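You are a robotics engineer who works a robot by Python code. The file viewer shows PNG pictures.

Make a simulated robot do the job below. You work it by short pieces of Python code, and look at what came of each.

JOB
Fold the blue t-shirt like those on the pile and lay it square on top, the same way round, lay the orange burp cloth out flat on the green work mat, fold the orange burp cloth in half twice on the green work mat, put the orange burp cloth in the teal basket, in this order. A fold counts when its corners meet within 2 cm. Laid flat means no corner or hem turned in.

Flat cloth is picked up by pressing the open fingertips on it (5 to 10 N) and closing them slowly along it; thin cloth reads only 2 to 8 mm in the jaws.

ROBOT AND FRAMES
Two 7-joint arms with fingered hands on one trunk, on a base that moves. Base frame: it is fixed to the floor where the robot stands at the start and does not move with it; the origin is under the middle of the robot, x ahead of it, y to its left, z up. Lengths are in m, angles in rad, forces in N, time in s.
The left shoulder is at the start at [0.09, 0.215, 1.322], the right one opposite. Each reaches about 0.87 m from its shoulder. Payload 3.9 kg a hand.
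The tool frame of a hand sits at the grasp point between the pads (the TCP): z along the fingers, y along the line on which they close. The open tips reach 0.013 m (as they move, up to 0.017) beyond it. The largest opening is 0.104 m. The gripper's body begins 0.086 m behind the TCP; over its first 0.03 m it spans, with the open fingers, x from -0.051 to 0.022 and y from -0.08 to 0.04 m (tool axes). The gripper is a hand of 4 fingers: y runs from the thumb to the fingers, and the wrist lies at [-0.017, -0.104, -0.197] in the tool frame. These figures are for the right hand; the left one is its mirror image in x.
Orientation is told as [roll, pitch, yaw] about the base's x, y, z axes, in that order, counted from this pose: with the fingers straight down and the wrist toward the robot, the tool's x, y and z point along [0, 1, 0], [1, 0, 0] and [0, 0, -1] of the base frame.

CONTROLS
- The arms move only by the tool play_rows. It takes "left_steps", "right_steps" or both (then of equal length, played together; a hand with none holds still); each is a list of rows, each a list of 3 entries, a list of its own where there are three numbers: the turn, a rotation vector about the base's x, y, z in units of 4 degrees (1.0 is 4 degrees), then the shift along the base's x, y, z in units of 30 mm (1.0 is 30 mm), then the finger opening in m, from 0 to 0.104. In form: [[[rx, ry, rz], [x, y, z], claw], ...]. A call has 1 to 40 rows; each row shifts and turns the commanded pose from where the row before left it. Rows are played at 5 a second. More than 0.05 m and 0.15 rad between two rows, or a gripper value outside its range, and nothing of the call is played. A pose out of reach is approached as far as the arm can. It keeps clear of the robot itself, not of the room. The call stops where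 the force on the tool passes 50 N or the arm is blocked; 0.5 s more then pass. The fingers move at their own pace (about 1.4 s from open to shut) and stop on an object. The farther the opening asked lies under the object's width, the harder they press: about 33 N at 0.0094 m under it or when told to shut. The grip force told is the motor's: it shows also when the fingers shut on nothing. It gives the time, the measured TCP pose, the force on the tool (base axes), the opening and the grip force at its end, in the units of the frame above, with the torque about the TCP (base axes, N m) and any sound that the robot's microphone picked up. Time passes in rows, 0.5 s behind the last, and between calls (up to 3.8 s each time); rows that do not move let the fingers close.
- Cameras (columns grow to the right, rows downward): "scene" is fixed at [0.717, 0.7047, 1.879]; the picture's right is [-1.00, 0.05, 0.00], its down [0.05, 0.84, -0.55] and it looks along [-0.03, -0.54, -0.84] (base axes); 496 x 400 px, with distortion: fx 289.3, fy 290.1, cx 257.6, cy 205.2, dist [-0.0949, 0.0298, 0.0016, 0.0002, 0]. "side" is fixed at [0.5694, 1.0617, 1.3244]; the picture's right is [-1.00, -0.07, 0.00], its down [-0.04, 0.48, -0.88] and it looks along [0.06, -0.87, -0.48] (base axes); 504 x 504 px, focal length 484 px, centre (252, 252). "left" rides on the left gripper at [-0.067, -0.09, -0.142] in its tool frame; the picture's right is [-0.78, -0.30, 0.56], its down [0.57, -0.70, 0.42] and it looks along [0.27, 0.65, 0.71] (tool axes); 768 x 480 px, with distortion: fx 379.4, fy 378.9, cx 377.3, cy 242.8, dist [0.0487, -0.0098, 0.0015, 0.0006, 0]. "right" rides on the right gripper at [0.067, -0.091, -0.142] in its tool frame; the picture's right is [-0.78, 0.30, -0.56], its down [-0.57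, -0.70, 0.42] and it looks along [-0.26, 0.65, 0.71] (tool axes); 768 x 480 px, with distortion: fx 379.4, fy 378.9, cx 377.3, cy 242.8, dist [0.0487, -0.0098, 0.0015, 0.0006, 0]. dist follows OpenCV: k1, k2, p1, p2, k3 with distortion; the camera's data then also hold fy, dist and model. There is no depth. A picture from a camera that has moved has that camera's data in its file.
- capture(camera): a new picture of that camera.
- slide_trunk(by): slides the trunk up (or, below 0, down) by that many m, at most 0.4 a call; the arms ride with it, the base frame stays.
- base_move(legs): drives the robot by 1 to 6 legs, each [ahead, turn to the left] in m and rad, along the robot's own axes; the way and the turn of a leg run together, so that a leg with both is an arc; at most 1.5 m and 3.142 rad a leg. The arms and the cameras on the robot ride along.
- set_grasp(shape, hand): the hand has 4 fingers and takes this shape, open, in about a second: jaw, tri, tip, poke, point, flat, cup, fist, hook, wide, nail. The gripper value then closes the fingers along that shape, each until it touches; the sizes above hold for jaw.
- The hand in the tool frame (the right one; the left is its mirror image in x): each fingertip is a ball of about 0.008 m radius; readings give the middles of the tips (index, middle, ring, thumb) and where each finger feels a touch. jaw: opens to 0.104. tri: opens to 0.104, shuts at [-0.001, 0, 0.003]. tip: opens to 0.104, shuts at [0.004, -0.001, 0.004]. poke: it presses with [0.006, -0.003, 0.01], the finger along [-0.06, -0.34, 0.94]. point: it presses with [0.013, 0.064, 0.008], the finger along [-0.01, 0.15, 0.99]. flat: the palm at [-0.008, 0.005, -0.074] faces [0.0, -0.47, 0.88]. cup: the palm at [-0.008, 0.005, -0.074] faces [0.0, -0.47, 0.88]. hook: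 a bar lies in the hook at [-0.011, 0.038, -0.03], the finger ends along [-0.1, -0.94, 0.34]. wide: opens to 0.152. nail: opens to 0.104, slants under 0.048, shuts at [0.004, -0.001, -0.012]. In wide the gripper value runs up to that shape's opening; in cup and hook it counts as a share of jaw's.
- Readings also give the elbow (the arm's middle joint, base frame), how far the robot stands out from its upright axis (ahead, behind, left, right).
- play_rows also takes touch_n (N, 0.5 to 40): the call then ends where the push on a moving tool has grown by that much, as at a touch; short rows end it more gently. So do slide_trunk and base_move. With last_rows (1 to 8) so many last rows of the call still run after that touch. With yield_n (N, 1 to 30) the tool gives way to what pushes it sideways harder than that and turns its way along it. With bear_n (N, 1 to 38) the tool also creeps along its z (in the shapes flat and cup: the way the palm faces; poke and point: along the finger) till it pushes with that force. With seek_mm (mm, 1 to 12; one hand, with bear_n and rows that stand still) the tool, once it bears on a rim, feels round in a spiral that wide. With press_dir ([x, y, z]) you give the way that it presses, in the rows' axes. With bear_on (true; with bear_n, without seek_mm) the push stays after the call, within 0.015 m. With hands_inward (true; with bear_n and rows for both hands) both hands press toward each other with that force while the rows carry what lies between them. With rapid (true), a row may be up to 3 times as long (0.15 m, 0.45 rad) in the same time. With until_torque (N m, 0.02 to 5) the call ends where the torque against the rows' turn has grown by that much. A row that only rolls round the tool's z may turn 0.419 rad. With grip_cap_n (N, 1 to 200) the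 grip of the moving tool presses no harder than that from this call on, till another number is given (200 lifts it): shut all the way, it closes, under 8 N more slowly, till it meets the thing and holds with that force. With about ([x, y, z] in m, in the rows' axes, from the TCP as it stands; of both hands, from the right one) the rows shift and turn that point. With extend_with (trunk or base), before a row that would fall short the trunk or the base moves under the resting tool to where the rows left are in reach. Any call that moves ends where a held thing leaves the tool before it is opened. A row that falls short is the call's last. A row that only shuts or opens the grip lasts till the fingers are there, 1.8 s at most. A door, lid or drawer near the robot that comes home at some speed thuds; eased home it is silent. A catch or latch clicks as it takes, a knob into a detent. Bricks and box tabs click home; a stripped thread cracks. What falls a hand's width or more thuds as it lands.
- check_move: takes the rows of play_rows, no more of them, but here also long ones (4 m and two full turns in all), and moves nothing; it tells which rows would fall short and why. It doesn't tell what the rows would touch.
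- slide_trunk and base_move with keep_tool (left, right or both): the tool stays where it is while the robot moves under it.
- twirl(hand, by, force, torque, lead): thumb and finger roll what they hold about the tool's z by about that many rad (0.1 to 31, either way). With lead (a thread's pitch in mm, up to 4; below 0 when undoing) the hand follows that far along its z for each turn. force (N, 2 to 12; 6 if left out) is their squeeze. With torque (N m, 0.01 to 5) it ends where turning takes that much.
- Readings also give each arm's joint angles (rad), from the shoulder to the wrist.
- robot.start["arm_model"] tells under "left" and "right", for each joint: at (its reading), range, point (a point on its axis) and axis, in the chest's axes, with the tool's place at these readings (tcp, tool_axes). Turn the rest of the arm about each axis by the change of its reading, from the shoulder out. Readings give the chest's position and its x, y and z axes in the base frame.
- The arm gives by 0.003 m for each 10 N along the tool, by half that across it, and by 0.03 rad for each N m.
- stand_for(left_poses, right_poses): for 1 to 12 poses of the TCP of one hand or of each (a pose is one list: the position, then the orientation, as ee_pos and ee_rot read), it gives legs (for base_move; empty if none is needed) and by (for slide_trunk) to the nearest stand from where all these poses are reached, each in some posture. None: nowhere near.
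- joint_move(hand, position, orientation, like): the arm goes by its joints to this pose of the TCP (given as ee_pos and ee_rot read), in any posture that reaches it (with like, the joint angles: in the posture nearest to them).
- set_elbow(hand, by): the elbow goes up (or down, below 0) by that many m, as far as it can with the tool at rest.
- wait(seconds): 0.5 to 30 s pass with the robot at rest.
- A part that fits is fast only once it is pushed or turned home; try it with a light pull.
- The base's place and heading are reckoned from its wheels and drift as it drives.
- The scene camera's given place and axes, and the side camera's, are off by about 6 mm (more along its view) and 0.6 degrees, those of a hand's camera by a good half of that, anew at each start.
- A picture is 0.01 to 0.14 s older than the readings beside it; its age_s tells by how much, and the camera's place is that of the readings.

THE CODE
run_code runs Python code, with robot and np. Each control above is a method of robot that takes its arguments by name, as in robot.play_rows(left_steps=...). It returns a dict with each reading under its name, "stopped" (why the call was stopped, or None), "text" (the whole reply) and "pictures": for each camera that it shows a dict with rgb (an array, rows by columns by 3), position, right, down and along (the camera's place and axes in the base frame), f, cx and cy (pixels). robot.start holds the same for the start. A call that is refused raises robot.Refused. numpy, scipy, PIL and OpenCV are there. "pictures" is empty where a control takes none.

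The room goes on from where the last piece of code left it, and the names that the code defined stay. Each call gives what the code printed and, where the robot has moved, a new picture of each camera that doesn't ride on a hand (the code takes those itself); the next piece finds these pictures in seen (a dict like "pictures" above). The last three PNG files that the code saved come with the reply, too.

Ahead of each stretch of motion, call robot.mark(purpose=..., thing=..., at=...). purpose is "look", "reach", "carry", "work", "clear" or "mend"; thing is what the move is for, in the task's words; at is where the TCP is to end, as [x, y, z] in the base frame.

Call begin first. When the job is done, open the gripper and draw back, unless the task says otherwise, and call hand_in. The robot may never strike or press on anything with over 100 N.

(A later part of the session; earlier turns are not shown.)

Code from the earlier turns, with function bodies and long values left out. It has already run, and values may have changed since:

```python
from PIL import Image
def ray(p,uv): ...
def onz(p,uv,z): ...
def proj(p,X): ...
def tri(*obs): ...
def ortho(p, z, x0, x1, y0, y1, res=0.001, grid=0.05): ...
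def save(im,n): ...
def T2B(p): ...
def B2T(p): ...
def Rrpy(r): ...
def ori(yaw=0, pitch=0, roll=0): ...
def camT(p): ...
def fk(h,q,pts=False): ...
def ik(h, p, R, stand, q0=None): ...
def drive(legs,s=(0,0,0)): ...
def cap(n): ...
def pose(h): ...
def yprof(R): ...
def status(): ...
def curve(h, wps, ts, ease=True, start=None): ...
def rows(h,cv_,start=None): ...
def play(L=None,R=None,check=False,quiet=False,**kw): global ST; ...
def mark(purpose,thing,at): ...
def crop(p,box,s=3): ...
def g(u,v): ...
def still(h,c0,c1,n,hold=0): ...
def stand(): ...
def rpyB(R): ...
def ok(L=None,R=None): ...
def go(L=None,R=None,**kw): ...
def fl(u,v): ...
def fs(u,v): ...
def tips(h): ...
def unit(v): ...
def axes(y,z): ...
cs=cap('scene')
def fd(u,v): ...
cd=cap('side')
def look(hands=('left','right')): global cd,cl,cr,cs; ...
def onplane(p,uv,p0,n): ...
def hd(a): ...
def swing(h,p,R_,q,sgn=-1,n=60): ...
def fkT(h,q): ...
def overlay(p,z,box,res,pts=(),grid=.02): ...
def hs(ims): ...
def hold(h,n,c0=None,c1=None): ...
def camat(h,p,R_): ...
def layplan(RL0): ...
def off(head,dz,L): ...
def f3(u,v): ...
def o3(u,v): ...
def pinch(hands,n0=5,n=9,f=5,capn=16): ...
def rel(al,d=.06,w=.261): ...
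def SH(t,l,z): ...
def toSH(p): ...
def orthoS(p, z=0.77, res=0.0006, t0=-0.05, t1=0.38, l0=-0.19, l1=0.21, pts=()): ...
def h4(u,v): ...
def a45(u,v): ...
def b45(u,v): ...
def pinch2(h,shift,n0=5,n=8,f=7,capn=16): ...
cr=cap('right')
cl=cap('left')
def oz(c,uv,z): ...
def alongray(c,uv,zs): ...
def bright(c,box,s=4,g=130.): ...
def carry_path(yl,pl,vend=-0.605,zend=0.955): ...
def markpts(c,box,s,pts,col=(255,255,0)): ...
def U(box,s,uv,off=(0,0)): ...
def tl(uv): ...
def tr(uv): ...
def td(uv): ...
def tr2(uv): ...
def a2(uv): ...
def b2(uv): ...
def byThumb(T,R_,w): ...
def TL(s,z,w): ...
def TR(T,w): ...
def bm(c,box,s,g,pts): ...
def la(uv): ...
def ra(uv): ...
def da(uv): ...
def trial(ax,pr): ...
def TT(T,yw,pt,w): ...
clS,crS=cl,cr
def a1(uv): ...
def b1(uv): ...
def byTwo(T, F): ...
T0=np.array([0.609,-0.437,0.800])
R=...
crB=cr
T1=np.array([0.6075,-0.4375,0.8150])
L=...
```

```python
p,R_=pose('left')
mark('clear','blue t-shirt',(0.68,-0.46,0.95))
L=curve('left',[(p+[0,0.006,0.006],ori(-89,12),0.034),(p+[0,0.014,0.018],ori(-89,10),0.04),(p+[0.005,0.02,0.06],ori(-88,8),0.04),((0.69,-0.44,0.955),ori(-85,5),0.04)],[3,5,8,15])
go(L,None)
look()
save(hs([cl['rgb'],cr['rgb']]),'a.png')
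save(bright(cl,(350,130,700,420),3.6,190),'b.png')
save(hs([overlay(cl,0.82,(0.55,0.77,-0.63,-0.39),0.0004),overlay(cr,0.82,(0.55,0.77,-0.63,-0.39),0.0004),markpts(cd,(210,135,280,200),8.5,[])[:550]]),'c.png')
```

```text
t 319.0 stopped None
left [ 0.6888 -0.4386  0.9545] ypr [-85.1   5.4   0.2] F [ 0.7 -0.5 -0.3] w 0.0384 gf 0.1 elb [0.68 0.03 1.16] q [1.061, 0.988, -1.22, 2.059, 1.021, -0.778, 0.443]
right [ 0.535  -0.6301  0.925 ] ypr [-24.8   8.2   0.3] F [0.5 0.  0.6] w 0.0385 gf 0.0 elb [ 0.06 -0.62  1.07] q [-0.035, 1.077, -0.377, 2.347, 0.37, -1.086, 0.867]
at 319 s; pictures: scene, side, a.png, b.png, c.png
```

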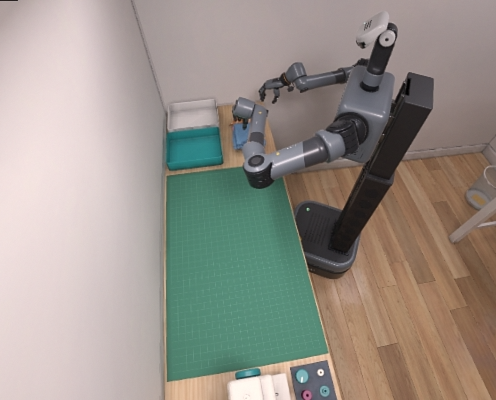

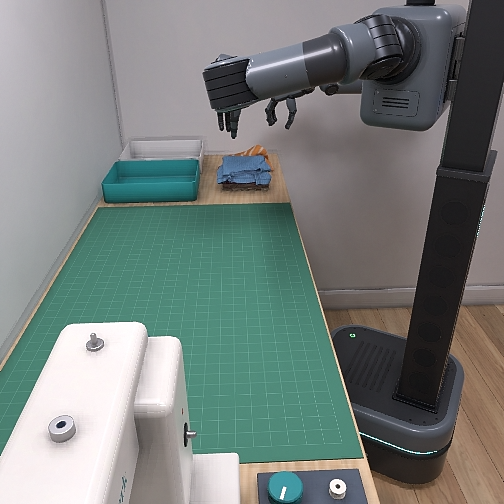

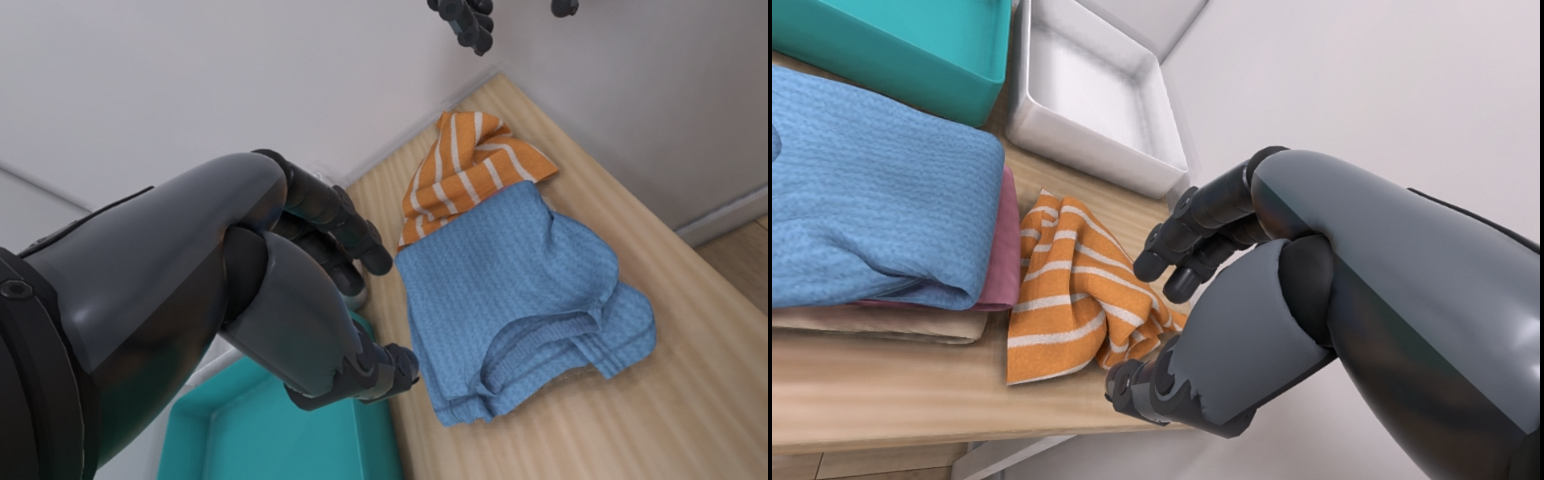

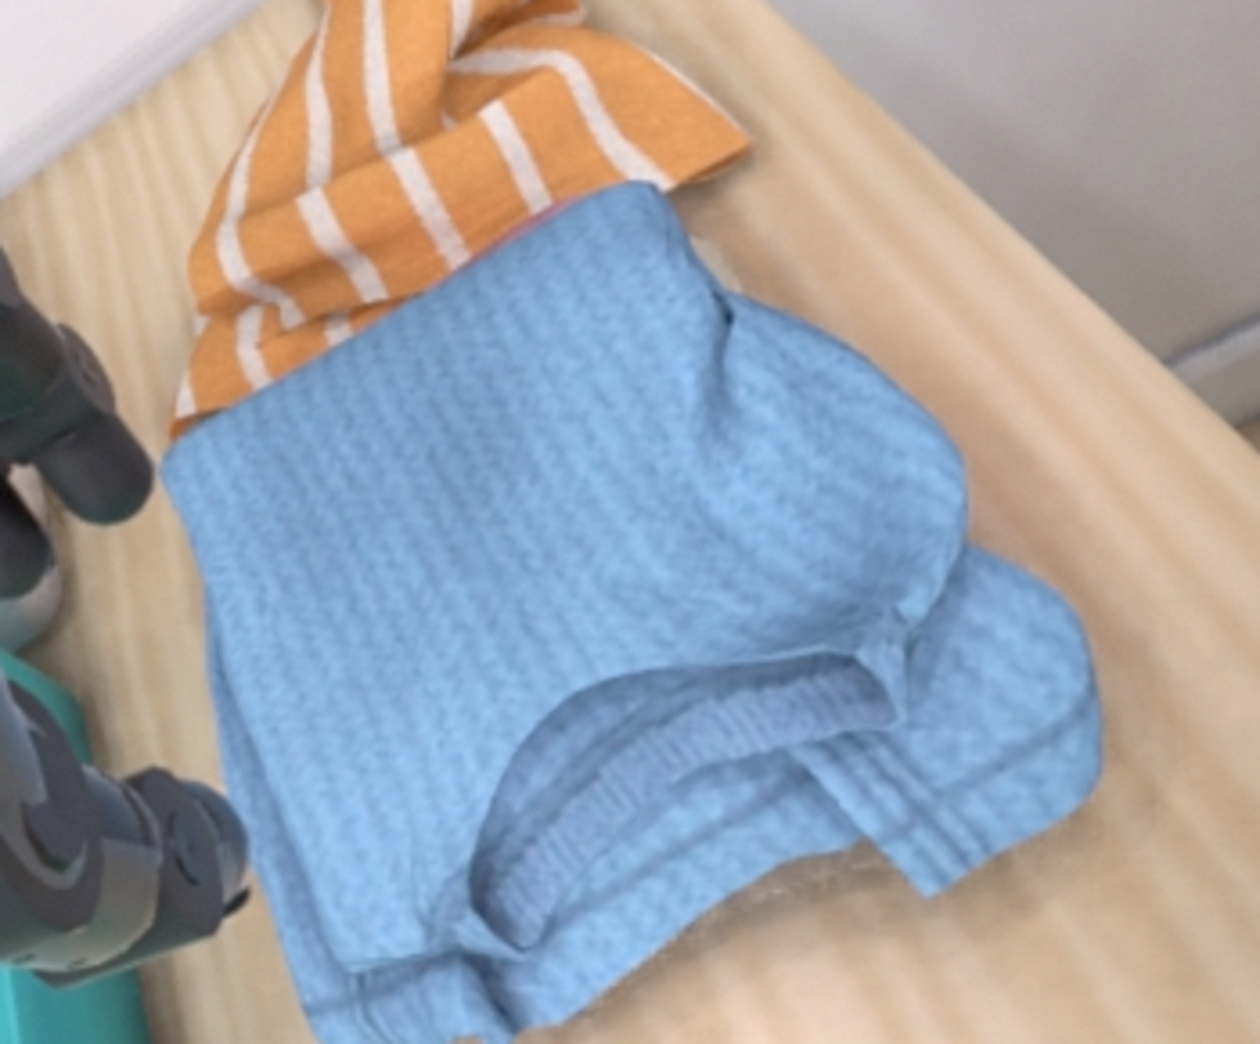

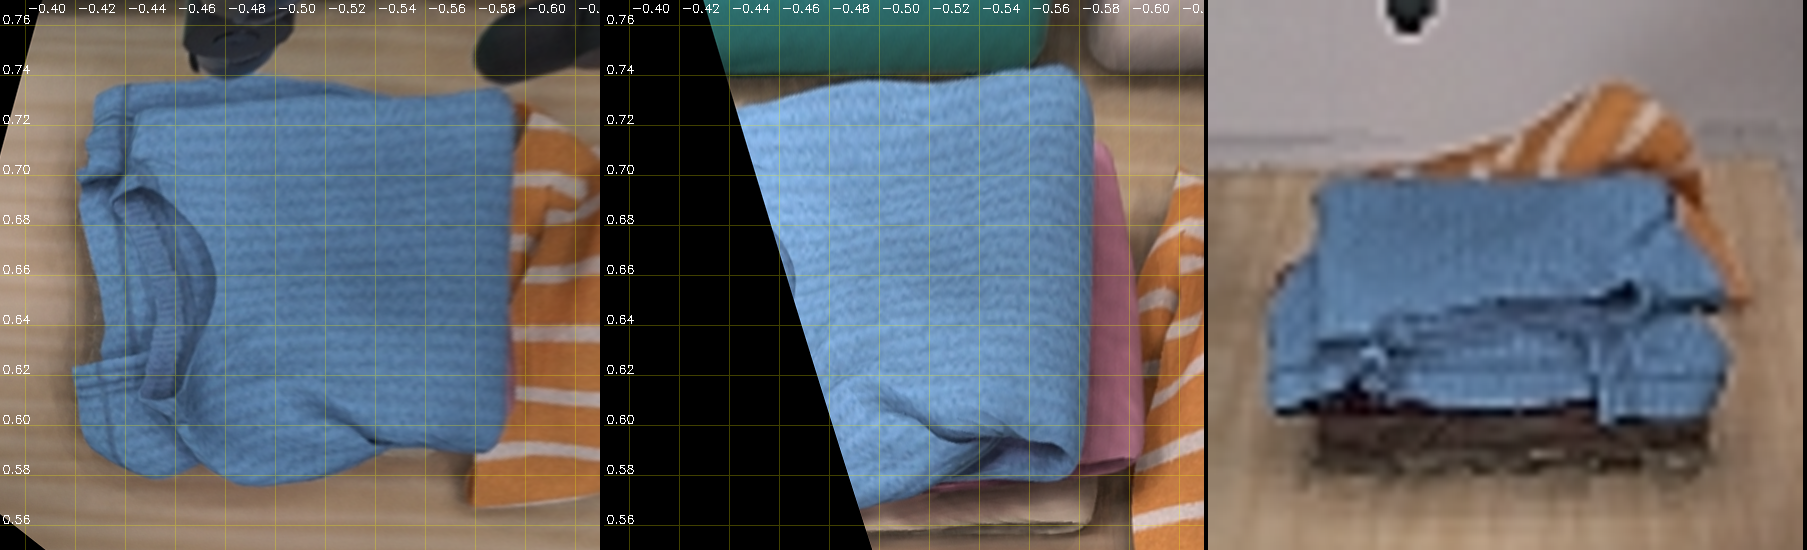

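```python
save(bright(cr,(215,170,445,400),5.5,235),'a.png')
save(bright(cl,(385,95,575,260),6.5,200),'b.png')
save(hs([overlay(cr,0.775,(0.52,0.78,-0.84,-0.58),0.0004),overlay(cl,0.775,(0.52,0.78,-0.84,-0.58),0.0004)]),'c.png')
```

```text
at 319 s; pictures: a.png, b.png, c.png
```

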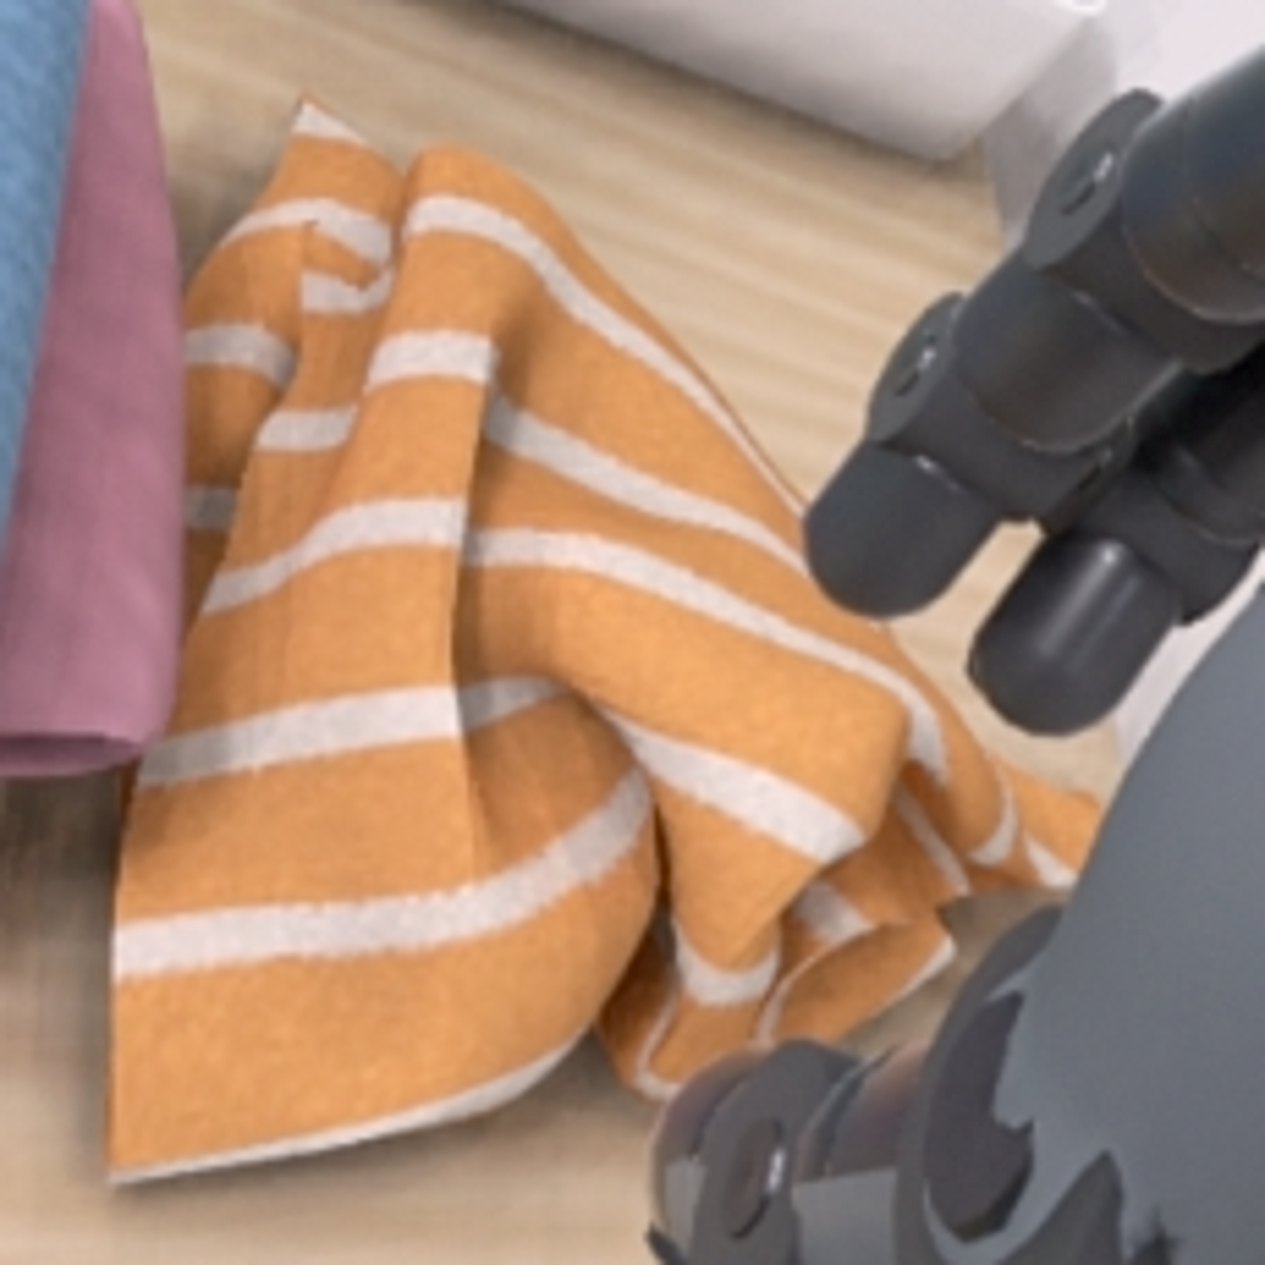

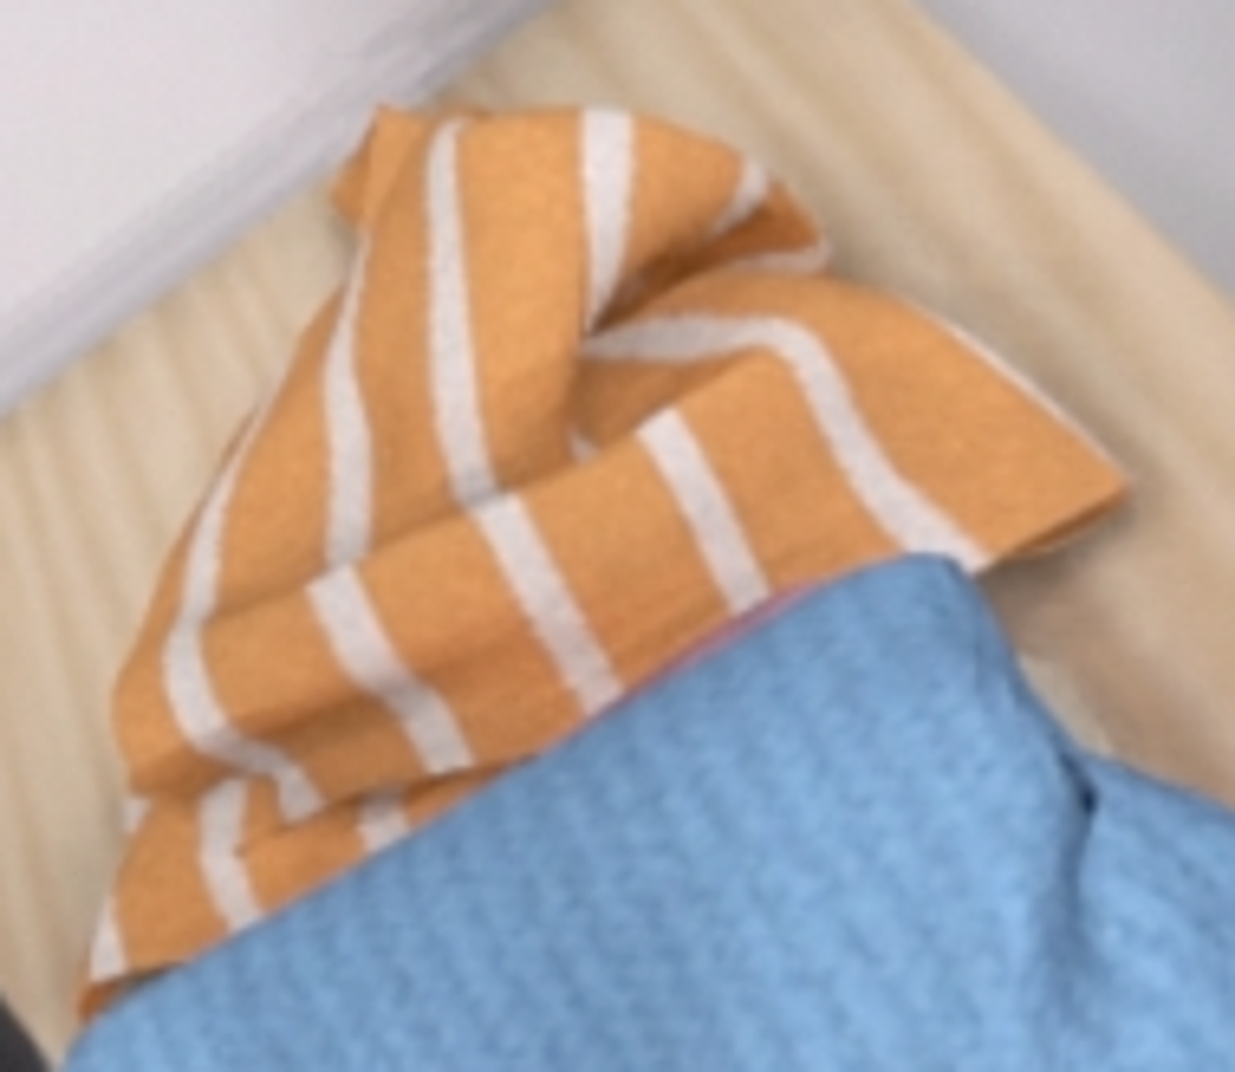

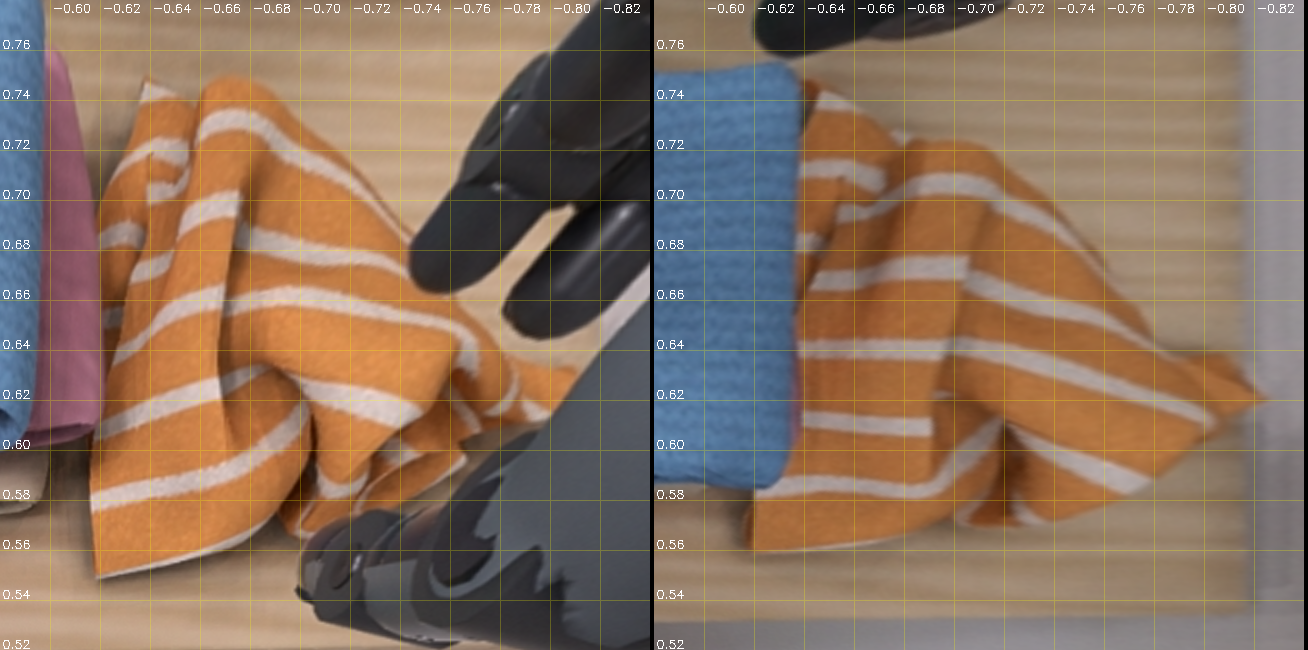

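```python
C1=tri((cr,U((215,170),5.5,(110,1185))),(cl,U((385,95),6.5,(1130,490))));print(C1,oz(cr,U((215,170),5.5,(110,1185)),0.765))
C1=oz(cr,U((215,170),5.5,(110,1185)),0.765);dC=hd(-48)
mark('reach','orange burp cloth',C1+0.002*dC+[0,0,0.012])
R=curve('right',[(C1-0.004*dC+[0,0,0.05],ori(-48,8),0.04)],[8])
go(None,R)
look();print(tips('right'))
save(bright(cr,(200,200,520,460),4,230),'a.png')
save(overlay(cr,0.766,(0.52,0.66,-0.70,-0.57),0.0002,list(tips('right'))),'b.png')
```

```text
(array([ 0.5553, -0.6254,  0.7626]), [array([ 4.3, -4.2]), array([4.2, 0.8])]) [ 0.5514 -0.6217  0.765 ]
t 321.5 stopped None
left [ 0.6887 -0.4387  0.9544] ypr [-85.1   5.4   0.2] F [ 1.3 -0.7 -0.1] w 0.0384 gf 0.1 elb [0.69 0.04 1.16] q [1.061, 0.988, -1.22, 2.059, 1.019, -0.778, 0.445]
right [ 0.5491 -0.6201  0.817 ] ypr [-48.1   8.    0.1] F [-0.1 -0.4  0.2] w 0.0385 gf 0.0 elb [ 0.1  -0.56  0.98] q [0.002, 0.728, -0.644, 2.056, -0.169, -1.244, 1.236]
[[ 0.5745 -0.6341  0.8165]
 [ 0.5601 -0.6485  0.8163]
 [ 0.5441 -0.6623  0.8203]
 [ 0.5297 -0.5993  0.8094]]
at 322 s; pictures: scene, side, a.png, b.png
```

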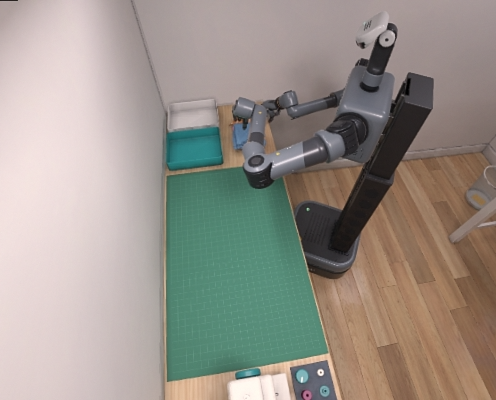

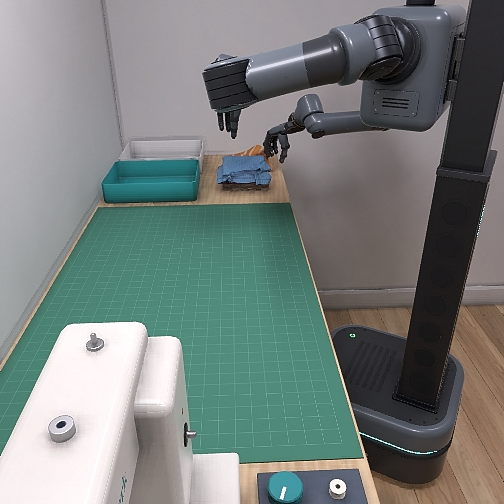

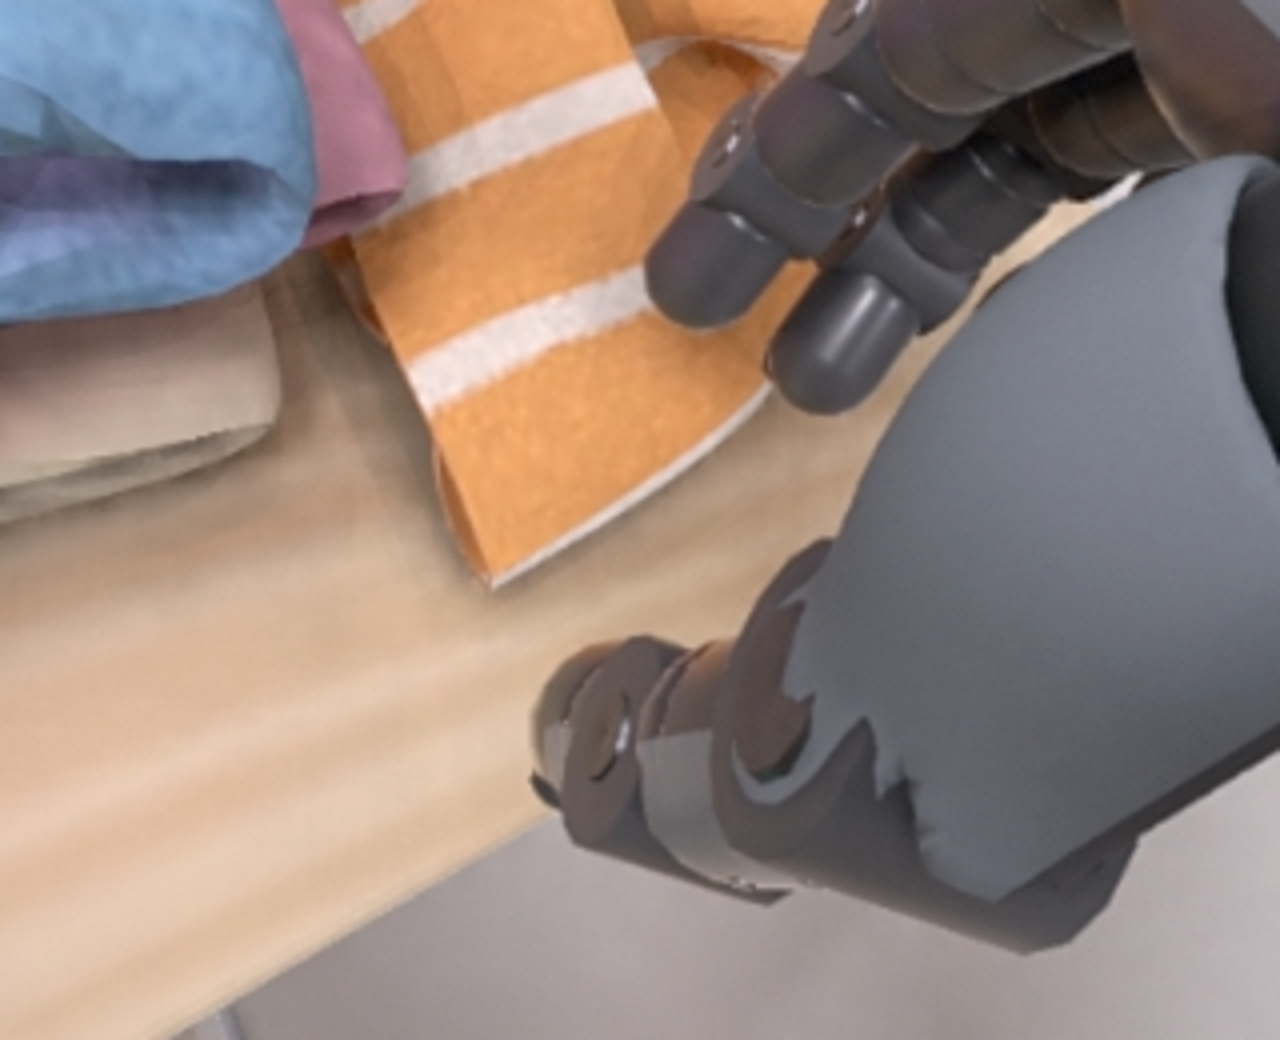

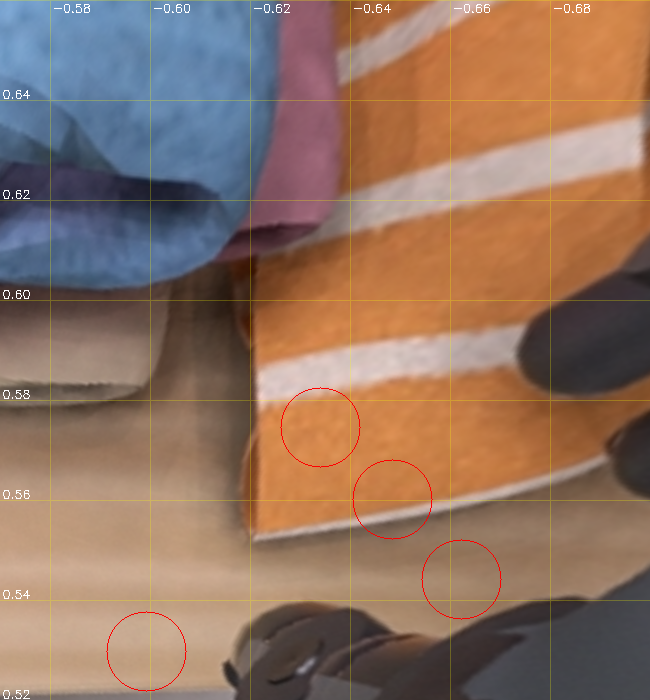

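```python
def r1(uv): return (crB,U((0,170),3,uv))
def r2(uv): return (cr,U((200,200),4,uv))
for nm,a,b in (('C1',(708,641),(490,587)),('stripe1 near',(710,532),(430,412)),('stripe1 far',(710,500),(407,375)),('stripe2 near',(722,428),(355,238)),('ridge s2 far',(897,371),(637,62)),('ridge s2 near',(897,398),(657,106))):
    print(nm,tri(r1(a),r2(b)))
save(bright(cr,(275,245,345,355),11,235),'a.png')
save(bright(cl,(490,130,570,200),14,200),'b.png')
print(tri(r2((490,587)),(cl,U((385,95),6.5,(1130,487)))))
```

```text
C1 (array([ 0.5527, -0.6214,  0.7646]), [array([-0.2,  0.2]), array([ 0. , -0.4])])
stripe1 near (array([ 0.5764, -0.6164,  0.7741]), [array([-0., -0.]), array([-0.,  0.])])
stripe1 far (array([ 0.583 , -0.6149,  0.7755]), [array([-0.6,  1.3]), array([ 0.1, -1.8])])
stripe2 near (array([ 0.6055, -0.6178,  0.7721]), [array([-0.1,  0.3]), array([-0. , -0.4])])
ridge s2 far (array([ 0.6115, -0.651 ,  0.8072]), [array([-0.2,  0.6]), array([-0.1, -0.9])])
ridge s2 near (array([ 0.6039, -0.6513,  0.8065]), [array([-0.1,  0.5]), array([-0.1, -0.7])])
(array([ 0.5555, -0.6313,  0.756 ]), [array([ 4.1, -4.4]), array([2.9, 1.8])])
at 322 s; pictures: a.png, b.png
```

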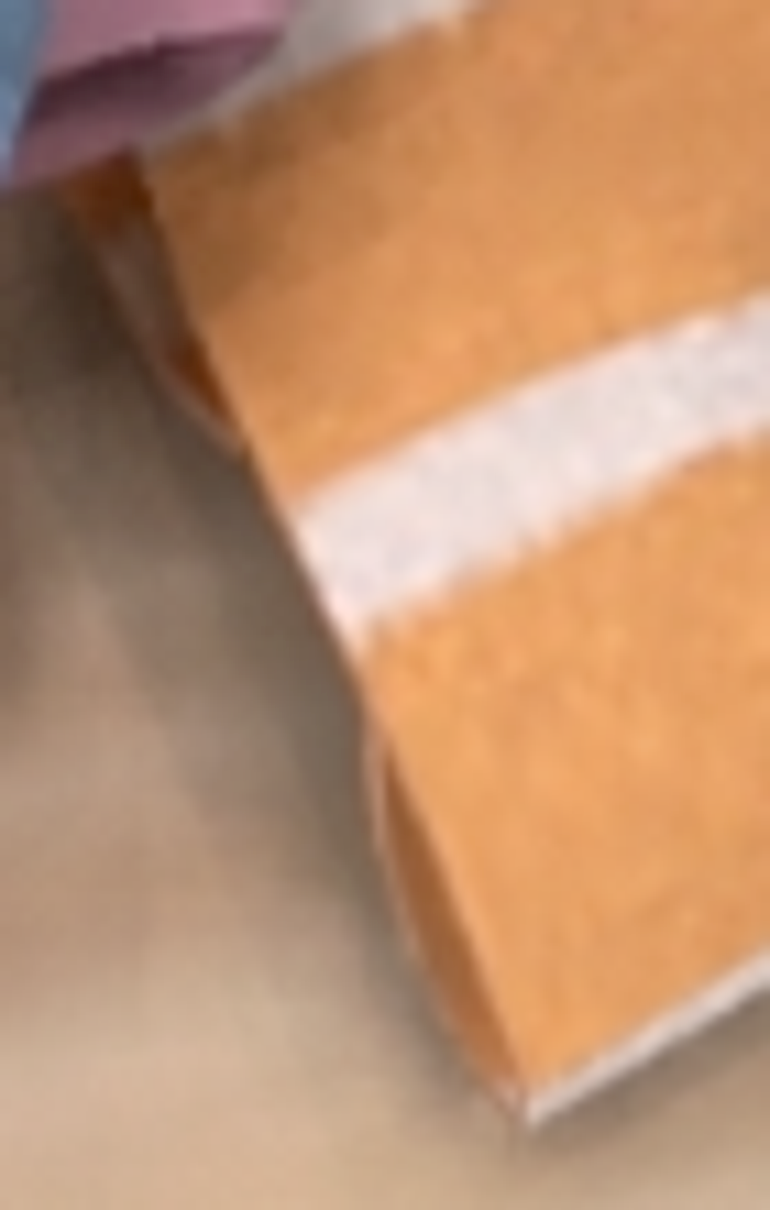

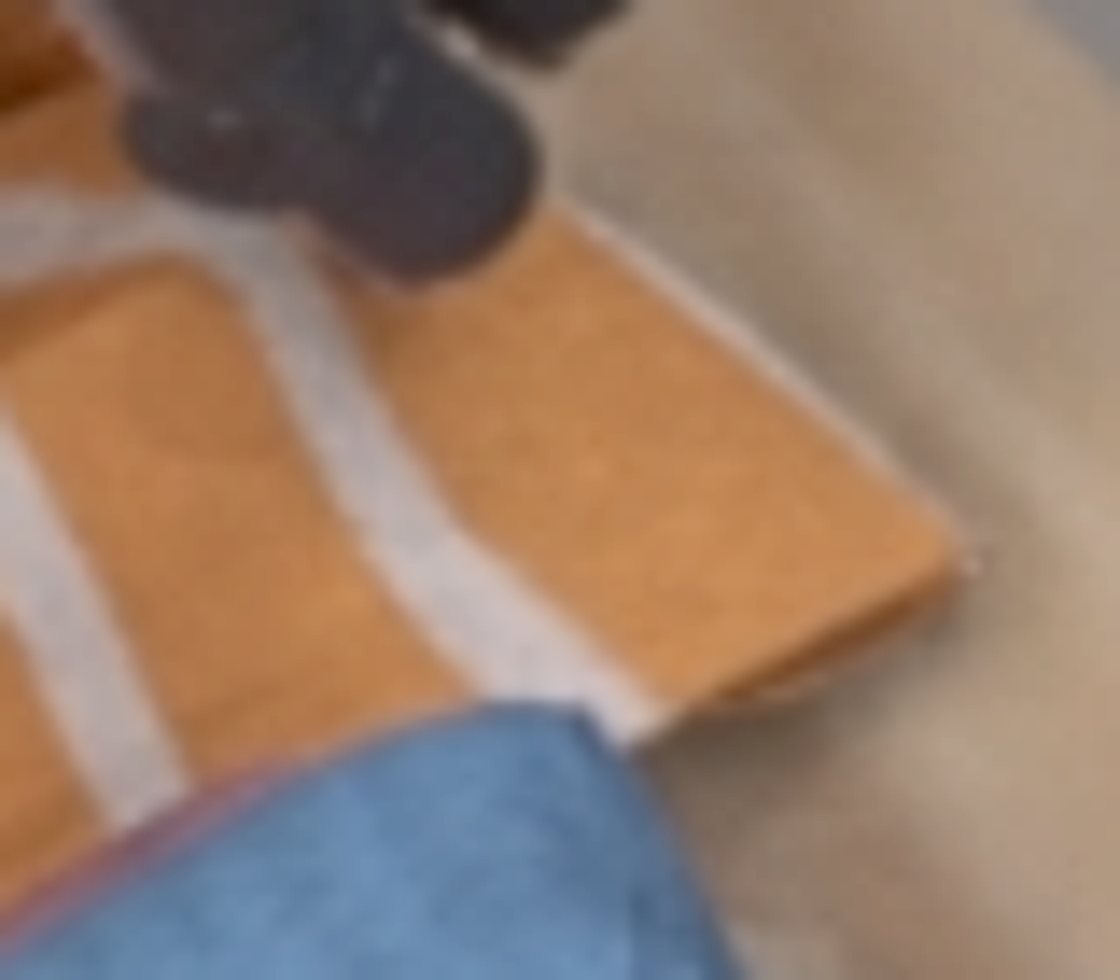

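```python
status()
look()
import inspect
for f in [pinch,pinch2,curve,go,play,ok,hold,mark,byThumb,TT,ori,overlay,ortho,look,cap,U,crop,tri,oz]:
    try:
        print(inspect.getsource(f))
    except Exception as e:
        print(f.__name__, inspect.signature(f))
save(Image.fromarray(cr['rgb']) if 'Image' in globals() else cr['rgb'],'a.png')
save(crop(cs,(330,40,496,200),5),'b.png')
save(crop(cd,(150,100,350,260),4),'c.png')
```

```text
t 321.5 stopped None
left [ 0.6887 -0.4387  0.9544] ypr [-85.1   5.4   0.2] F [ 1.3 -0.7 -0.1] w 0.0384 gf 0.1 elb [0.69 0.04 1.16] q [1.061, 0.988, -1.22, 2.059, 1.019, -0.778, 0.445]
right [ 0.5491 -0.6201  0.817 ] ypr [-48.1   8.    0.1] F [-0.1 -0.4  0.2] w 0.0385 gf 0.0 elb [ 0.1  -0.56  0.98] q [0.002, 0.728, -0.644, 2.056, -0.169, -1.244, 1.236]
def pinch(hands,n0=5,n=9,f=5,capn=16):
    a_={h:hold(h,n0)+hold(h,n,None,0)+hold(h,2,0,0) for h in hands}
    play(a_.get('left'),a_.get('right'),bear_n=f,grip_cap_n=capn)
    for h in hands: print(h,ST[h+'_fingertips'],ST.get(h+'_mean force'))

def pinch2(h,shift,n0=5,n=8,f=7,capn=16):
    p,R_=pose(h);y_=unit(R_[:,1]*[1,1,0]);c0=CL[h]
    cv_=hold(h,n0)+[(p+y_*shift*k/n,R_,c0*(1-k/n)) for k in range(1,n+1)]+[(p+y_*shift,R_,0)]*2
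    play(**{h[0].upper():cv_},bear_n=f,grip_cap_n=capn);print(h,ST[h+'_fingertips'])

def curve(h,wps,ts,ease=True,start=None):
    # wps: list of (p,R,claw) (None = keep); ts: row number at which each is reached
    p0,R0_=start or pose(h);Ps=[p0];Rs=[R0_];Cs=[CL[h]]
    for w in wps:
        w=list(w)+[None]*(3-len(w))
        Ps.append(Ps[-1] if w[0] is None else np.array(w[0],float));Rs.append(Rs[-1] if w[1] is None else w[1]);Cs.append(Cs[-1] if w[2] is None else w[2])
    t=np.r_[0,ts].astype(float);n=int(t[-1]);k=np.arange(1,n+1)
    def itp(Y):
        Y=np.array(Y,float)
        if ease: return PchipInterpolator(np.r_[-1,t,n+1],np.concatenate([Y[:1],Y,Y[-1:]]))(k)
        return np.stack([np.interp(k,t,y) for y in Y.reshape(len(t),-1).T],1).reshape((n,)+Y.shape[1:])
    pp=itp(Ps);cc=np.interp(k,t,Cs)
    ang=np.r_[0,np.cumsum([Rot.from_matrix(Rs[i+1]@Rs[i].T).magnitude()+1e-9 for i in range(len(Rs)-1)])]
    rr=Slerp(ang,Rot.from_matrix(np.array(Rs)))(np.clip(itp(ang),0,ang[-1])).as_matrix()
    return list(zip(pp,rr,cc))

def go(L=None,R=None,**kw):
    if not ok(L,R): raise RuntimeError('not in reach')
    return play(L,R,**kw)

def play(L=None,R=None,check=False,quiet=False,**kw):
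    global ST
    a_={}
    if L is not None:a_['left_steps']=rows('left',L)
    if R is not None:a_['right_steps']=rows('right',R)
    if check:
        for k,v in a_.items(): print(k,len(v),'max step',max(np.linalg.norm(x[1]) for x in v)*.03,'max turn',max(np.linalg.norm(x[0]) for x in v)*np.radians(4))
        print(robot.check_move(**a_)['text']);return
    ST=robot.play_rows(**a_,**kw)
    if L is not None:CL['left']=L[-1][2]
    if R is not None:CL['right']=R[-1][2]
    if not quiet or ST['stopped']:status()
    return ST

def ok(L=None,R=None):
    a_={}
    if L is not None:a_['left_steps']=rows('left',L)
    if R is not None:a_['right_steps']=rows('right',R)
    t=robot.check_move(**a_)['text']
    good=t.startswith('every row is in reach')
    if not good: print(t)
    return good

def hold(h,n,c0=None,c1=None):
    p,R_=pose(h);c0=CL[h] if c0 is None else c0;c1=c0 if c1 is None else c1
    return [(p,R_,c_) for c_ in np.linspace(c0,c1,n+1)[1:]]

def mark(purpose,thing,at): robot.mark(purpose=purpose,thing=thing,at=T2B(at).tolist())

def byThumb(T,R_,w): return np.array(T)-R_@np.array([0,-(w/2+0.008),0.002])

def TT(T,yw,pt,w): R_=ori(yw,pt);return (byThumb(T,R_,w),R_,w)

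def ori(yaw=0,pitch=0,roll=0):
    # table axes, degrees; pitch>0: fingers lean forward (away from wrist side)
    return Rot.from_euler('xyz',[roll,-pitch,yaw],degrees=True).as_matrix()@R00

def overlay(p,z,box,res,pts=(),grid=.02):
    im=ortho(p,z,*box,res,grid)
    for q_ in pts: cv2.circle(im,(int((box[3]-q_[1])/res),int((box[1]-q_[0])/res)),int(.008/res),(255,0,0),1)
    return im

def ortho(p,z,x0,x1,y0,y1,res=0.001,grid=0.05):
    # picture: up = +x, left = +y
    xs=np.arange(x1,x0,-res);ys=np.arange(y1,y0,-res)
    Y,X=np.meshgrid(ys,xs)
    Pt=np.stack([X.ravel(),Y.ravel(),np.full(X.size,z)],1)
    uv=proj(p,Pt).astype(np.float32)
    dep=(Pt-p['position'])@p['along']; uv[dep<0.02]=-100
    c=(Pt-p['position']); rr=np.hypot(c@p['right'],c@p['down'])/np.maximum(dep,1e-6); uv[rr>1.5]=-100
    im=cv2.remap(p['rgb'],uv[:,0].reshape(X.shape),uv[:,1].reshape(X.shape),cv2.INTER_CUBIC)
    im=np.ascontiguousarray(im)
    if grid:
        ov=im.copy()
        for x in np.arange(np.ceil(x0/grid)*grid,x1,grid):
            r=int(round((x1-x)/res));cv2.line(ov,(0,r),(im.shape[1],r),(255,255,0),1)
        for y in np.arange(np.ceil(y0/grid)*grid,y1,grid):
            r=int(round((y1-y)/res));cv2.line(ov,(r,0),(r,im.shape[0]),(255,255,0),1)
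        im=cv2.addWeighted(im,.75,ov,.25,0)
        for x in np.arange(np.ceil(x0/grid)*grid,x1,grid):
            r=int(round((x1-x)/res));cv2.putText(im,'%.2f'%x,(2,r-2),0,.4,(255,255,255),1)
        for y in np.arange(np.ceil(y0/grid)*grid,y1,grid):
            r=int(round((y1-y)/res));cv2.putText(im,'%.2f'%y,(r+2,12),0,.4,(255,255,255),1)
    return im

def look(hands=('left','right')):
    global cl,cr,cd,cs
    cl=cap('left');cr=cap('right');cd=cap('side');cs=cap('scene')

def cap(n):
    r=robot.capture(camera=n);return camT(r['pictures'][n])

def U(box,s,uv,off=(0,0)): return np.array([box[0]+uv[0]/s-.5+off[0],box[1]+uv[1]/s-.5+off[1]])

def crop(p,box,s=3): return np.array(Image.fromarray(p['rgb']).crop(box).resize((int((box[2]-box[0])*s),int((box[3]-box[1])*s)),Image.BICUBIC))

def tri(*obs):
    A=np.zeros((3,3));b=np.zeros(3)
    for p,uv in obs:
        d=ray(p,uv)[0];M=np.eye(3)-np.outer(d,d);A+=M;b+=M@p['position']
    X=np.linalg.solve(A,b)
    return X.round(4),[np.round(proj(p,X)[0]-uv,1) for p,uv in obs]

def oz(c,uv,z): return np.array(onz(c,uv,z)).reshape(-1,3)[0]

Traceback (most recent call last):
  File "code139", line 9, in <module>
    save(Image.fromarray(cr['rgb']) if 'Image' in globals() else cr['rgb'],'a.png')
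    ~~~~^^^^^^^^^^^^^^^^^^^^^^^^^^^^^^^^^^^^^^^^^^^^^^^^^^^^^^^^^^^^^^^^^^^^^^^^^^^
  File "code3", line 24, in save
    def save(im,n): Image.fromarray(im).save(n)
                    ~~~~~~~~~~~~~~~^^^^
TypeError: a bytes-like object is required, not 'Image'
at 322 s; pictures: none, as the robot has not moved
```

```python
save(cr['rgb'],'a.png')
save(hs([crop(cs,(0,0,496,400),2),crop(cd,(0,0,504,504),800/504)]),'b.png')
save(cl['rgb'],'c.png')
print(proj(cs,np.array([C1])),proj(cd,np.array([C1])),proj(cr,np.array([C1])),proj(cl,np.array([C1])))
```

```text
[[263.5367 124.7774]] [[272.667  169.3805]] [[323.7739 347.7863]] [[567.8021 168.8837]]
at 322 s; pictures: a.png, b.png, c.png
```

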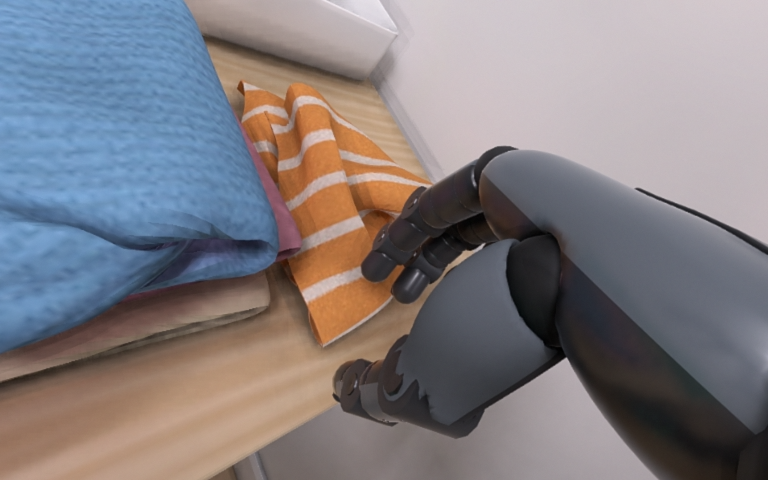

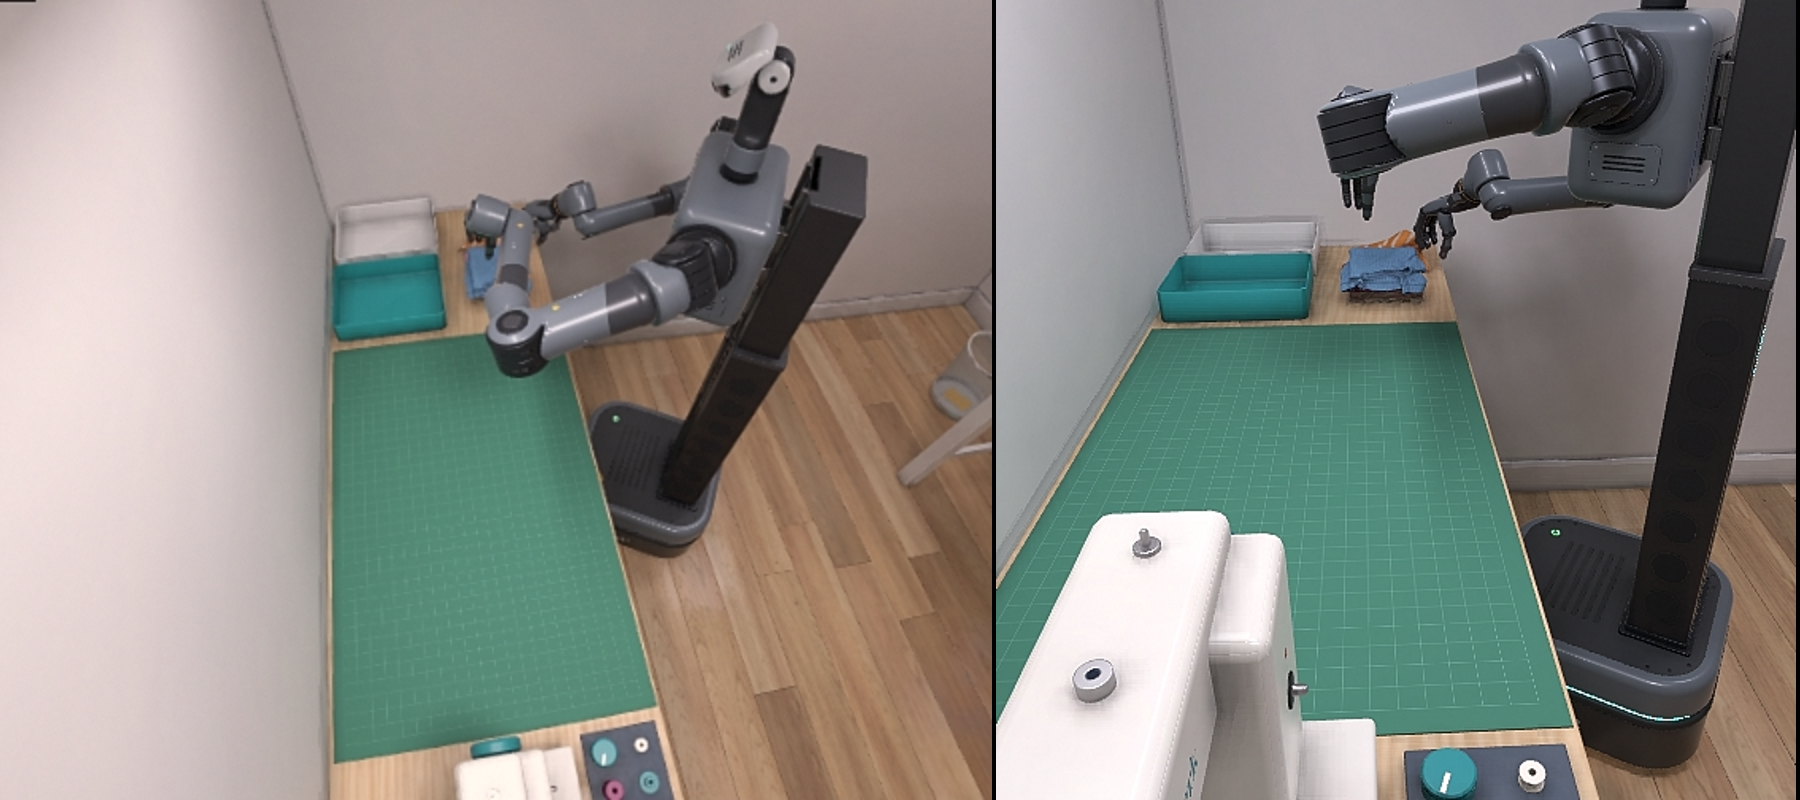

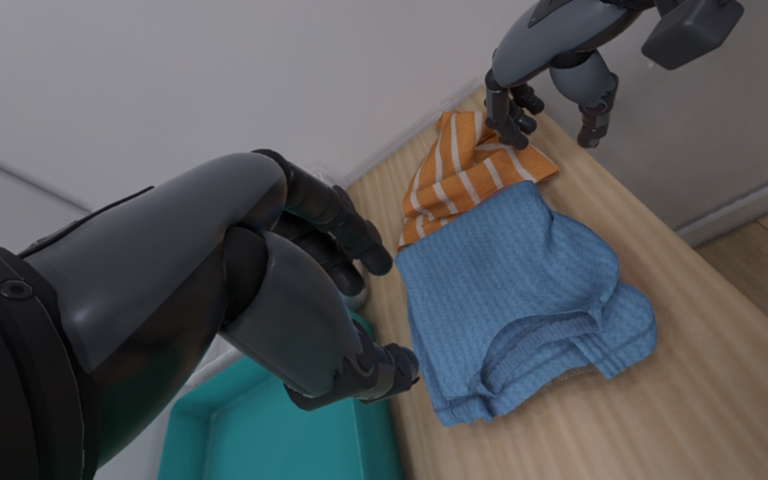

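```python
print(tips('right'))
t_=np.array(tips('right'))
d_=t_.copy();d_[:,2]=0.765
save(markpts(cr,(230,180,470,420),4,list(d_)+[C1]),'a.png')
save(overlay(cr,0.768,(0.50,0.78,-0.84,-0.56),0.0003,d_),'b.png')
save(crop(cl,(380,80,640,280),4),'c.png')
```

```text
[[ 0.5745 -0.6341  0.8165]
 [ 0.5601 -0.6485  0.8163]
 [ 0.5441 -0.6623  0.8203]
 [ 0.5297 -0.5993  0.8094]]
at 322 s; pictures: a.png, b.png, c.png
```

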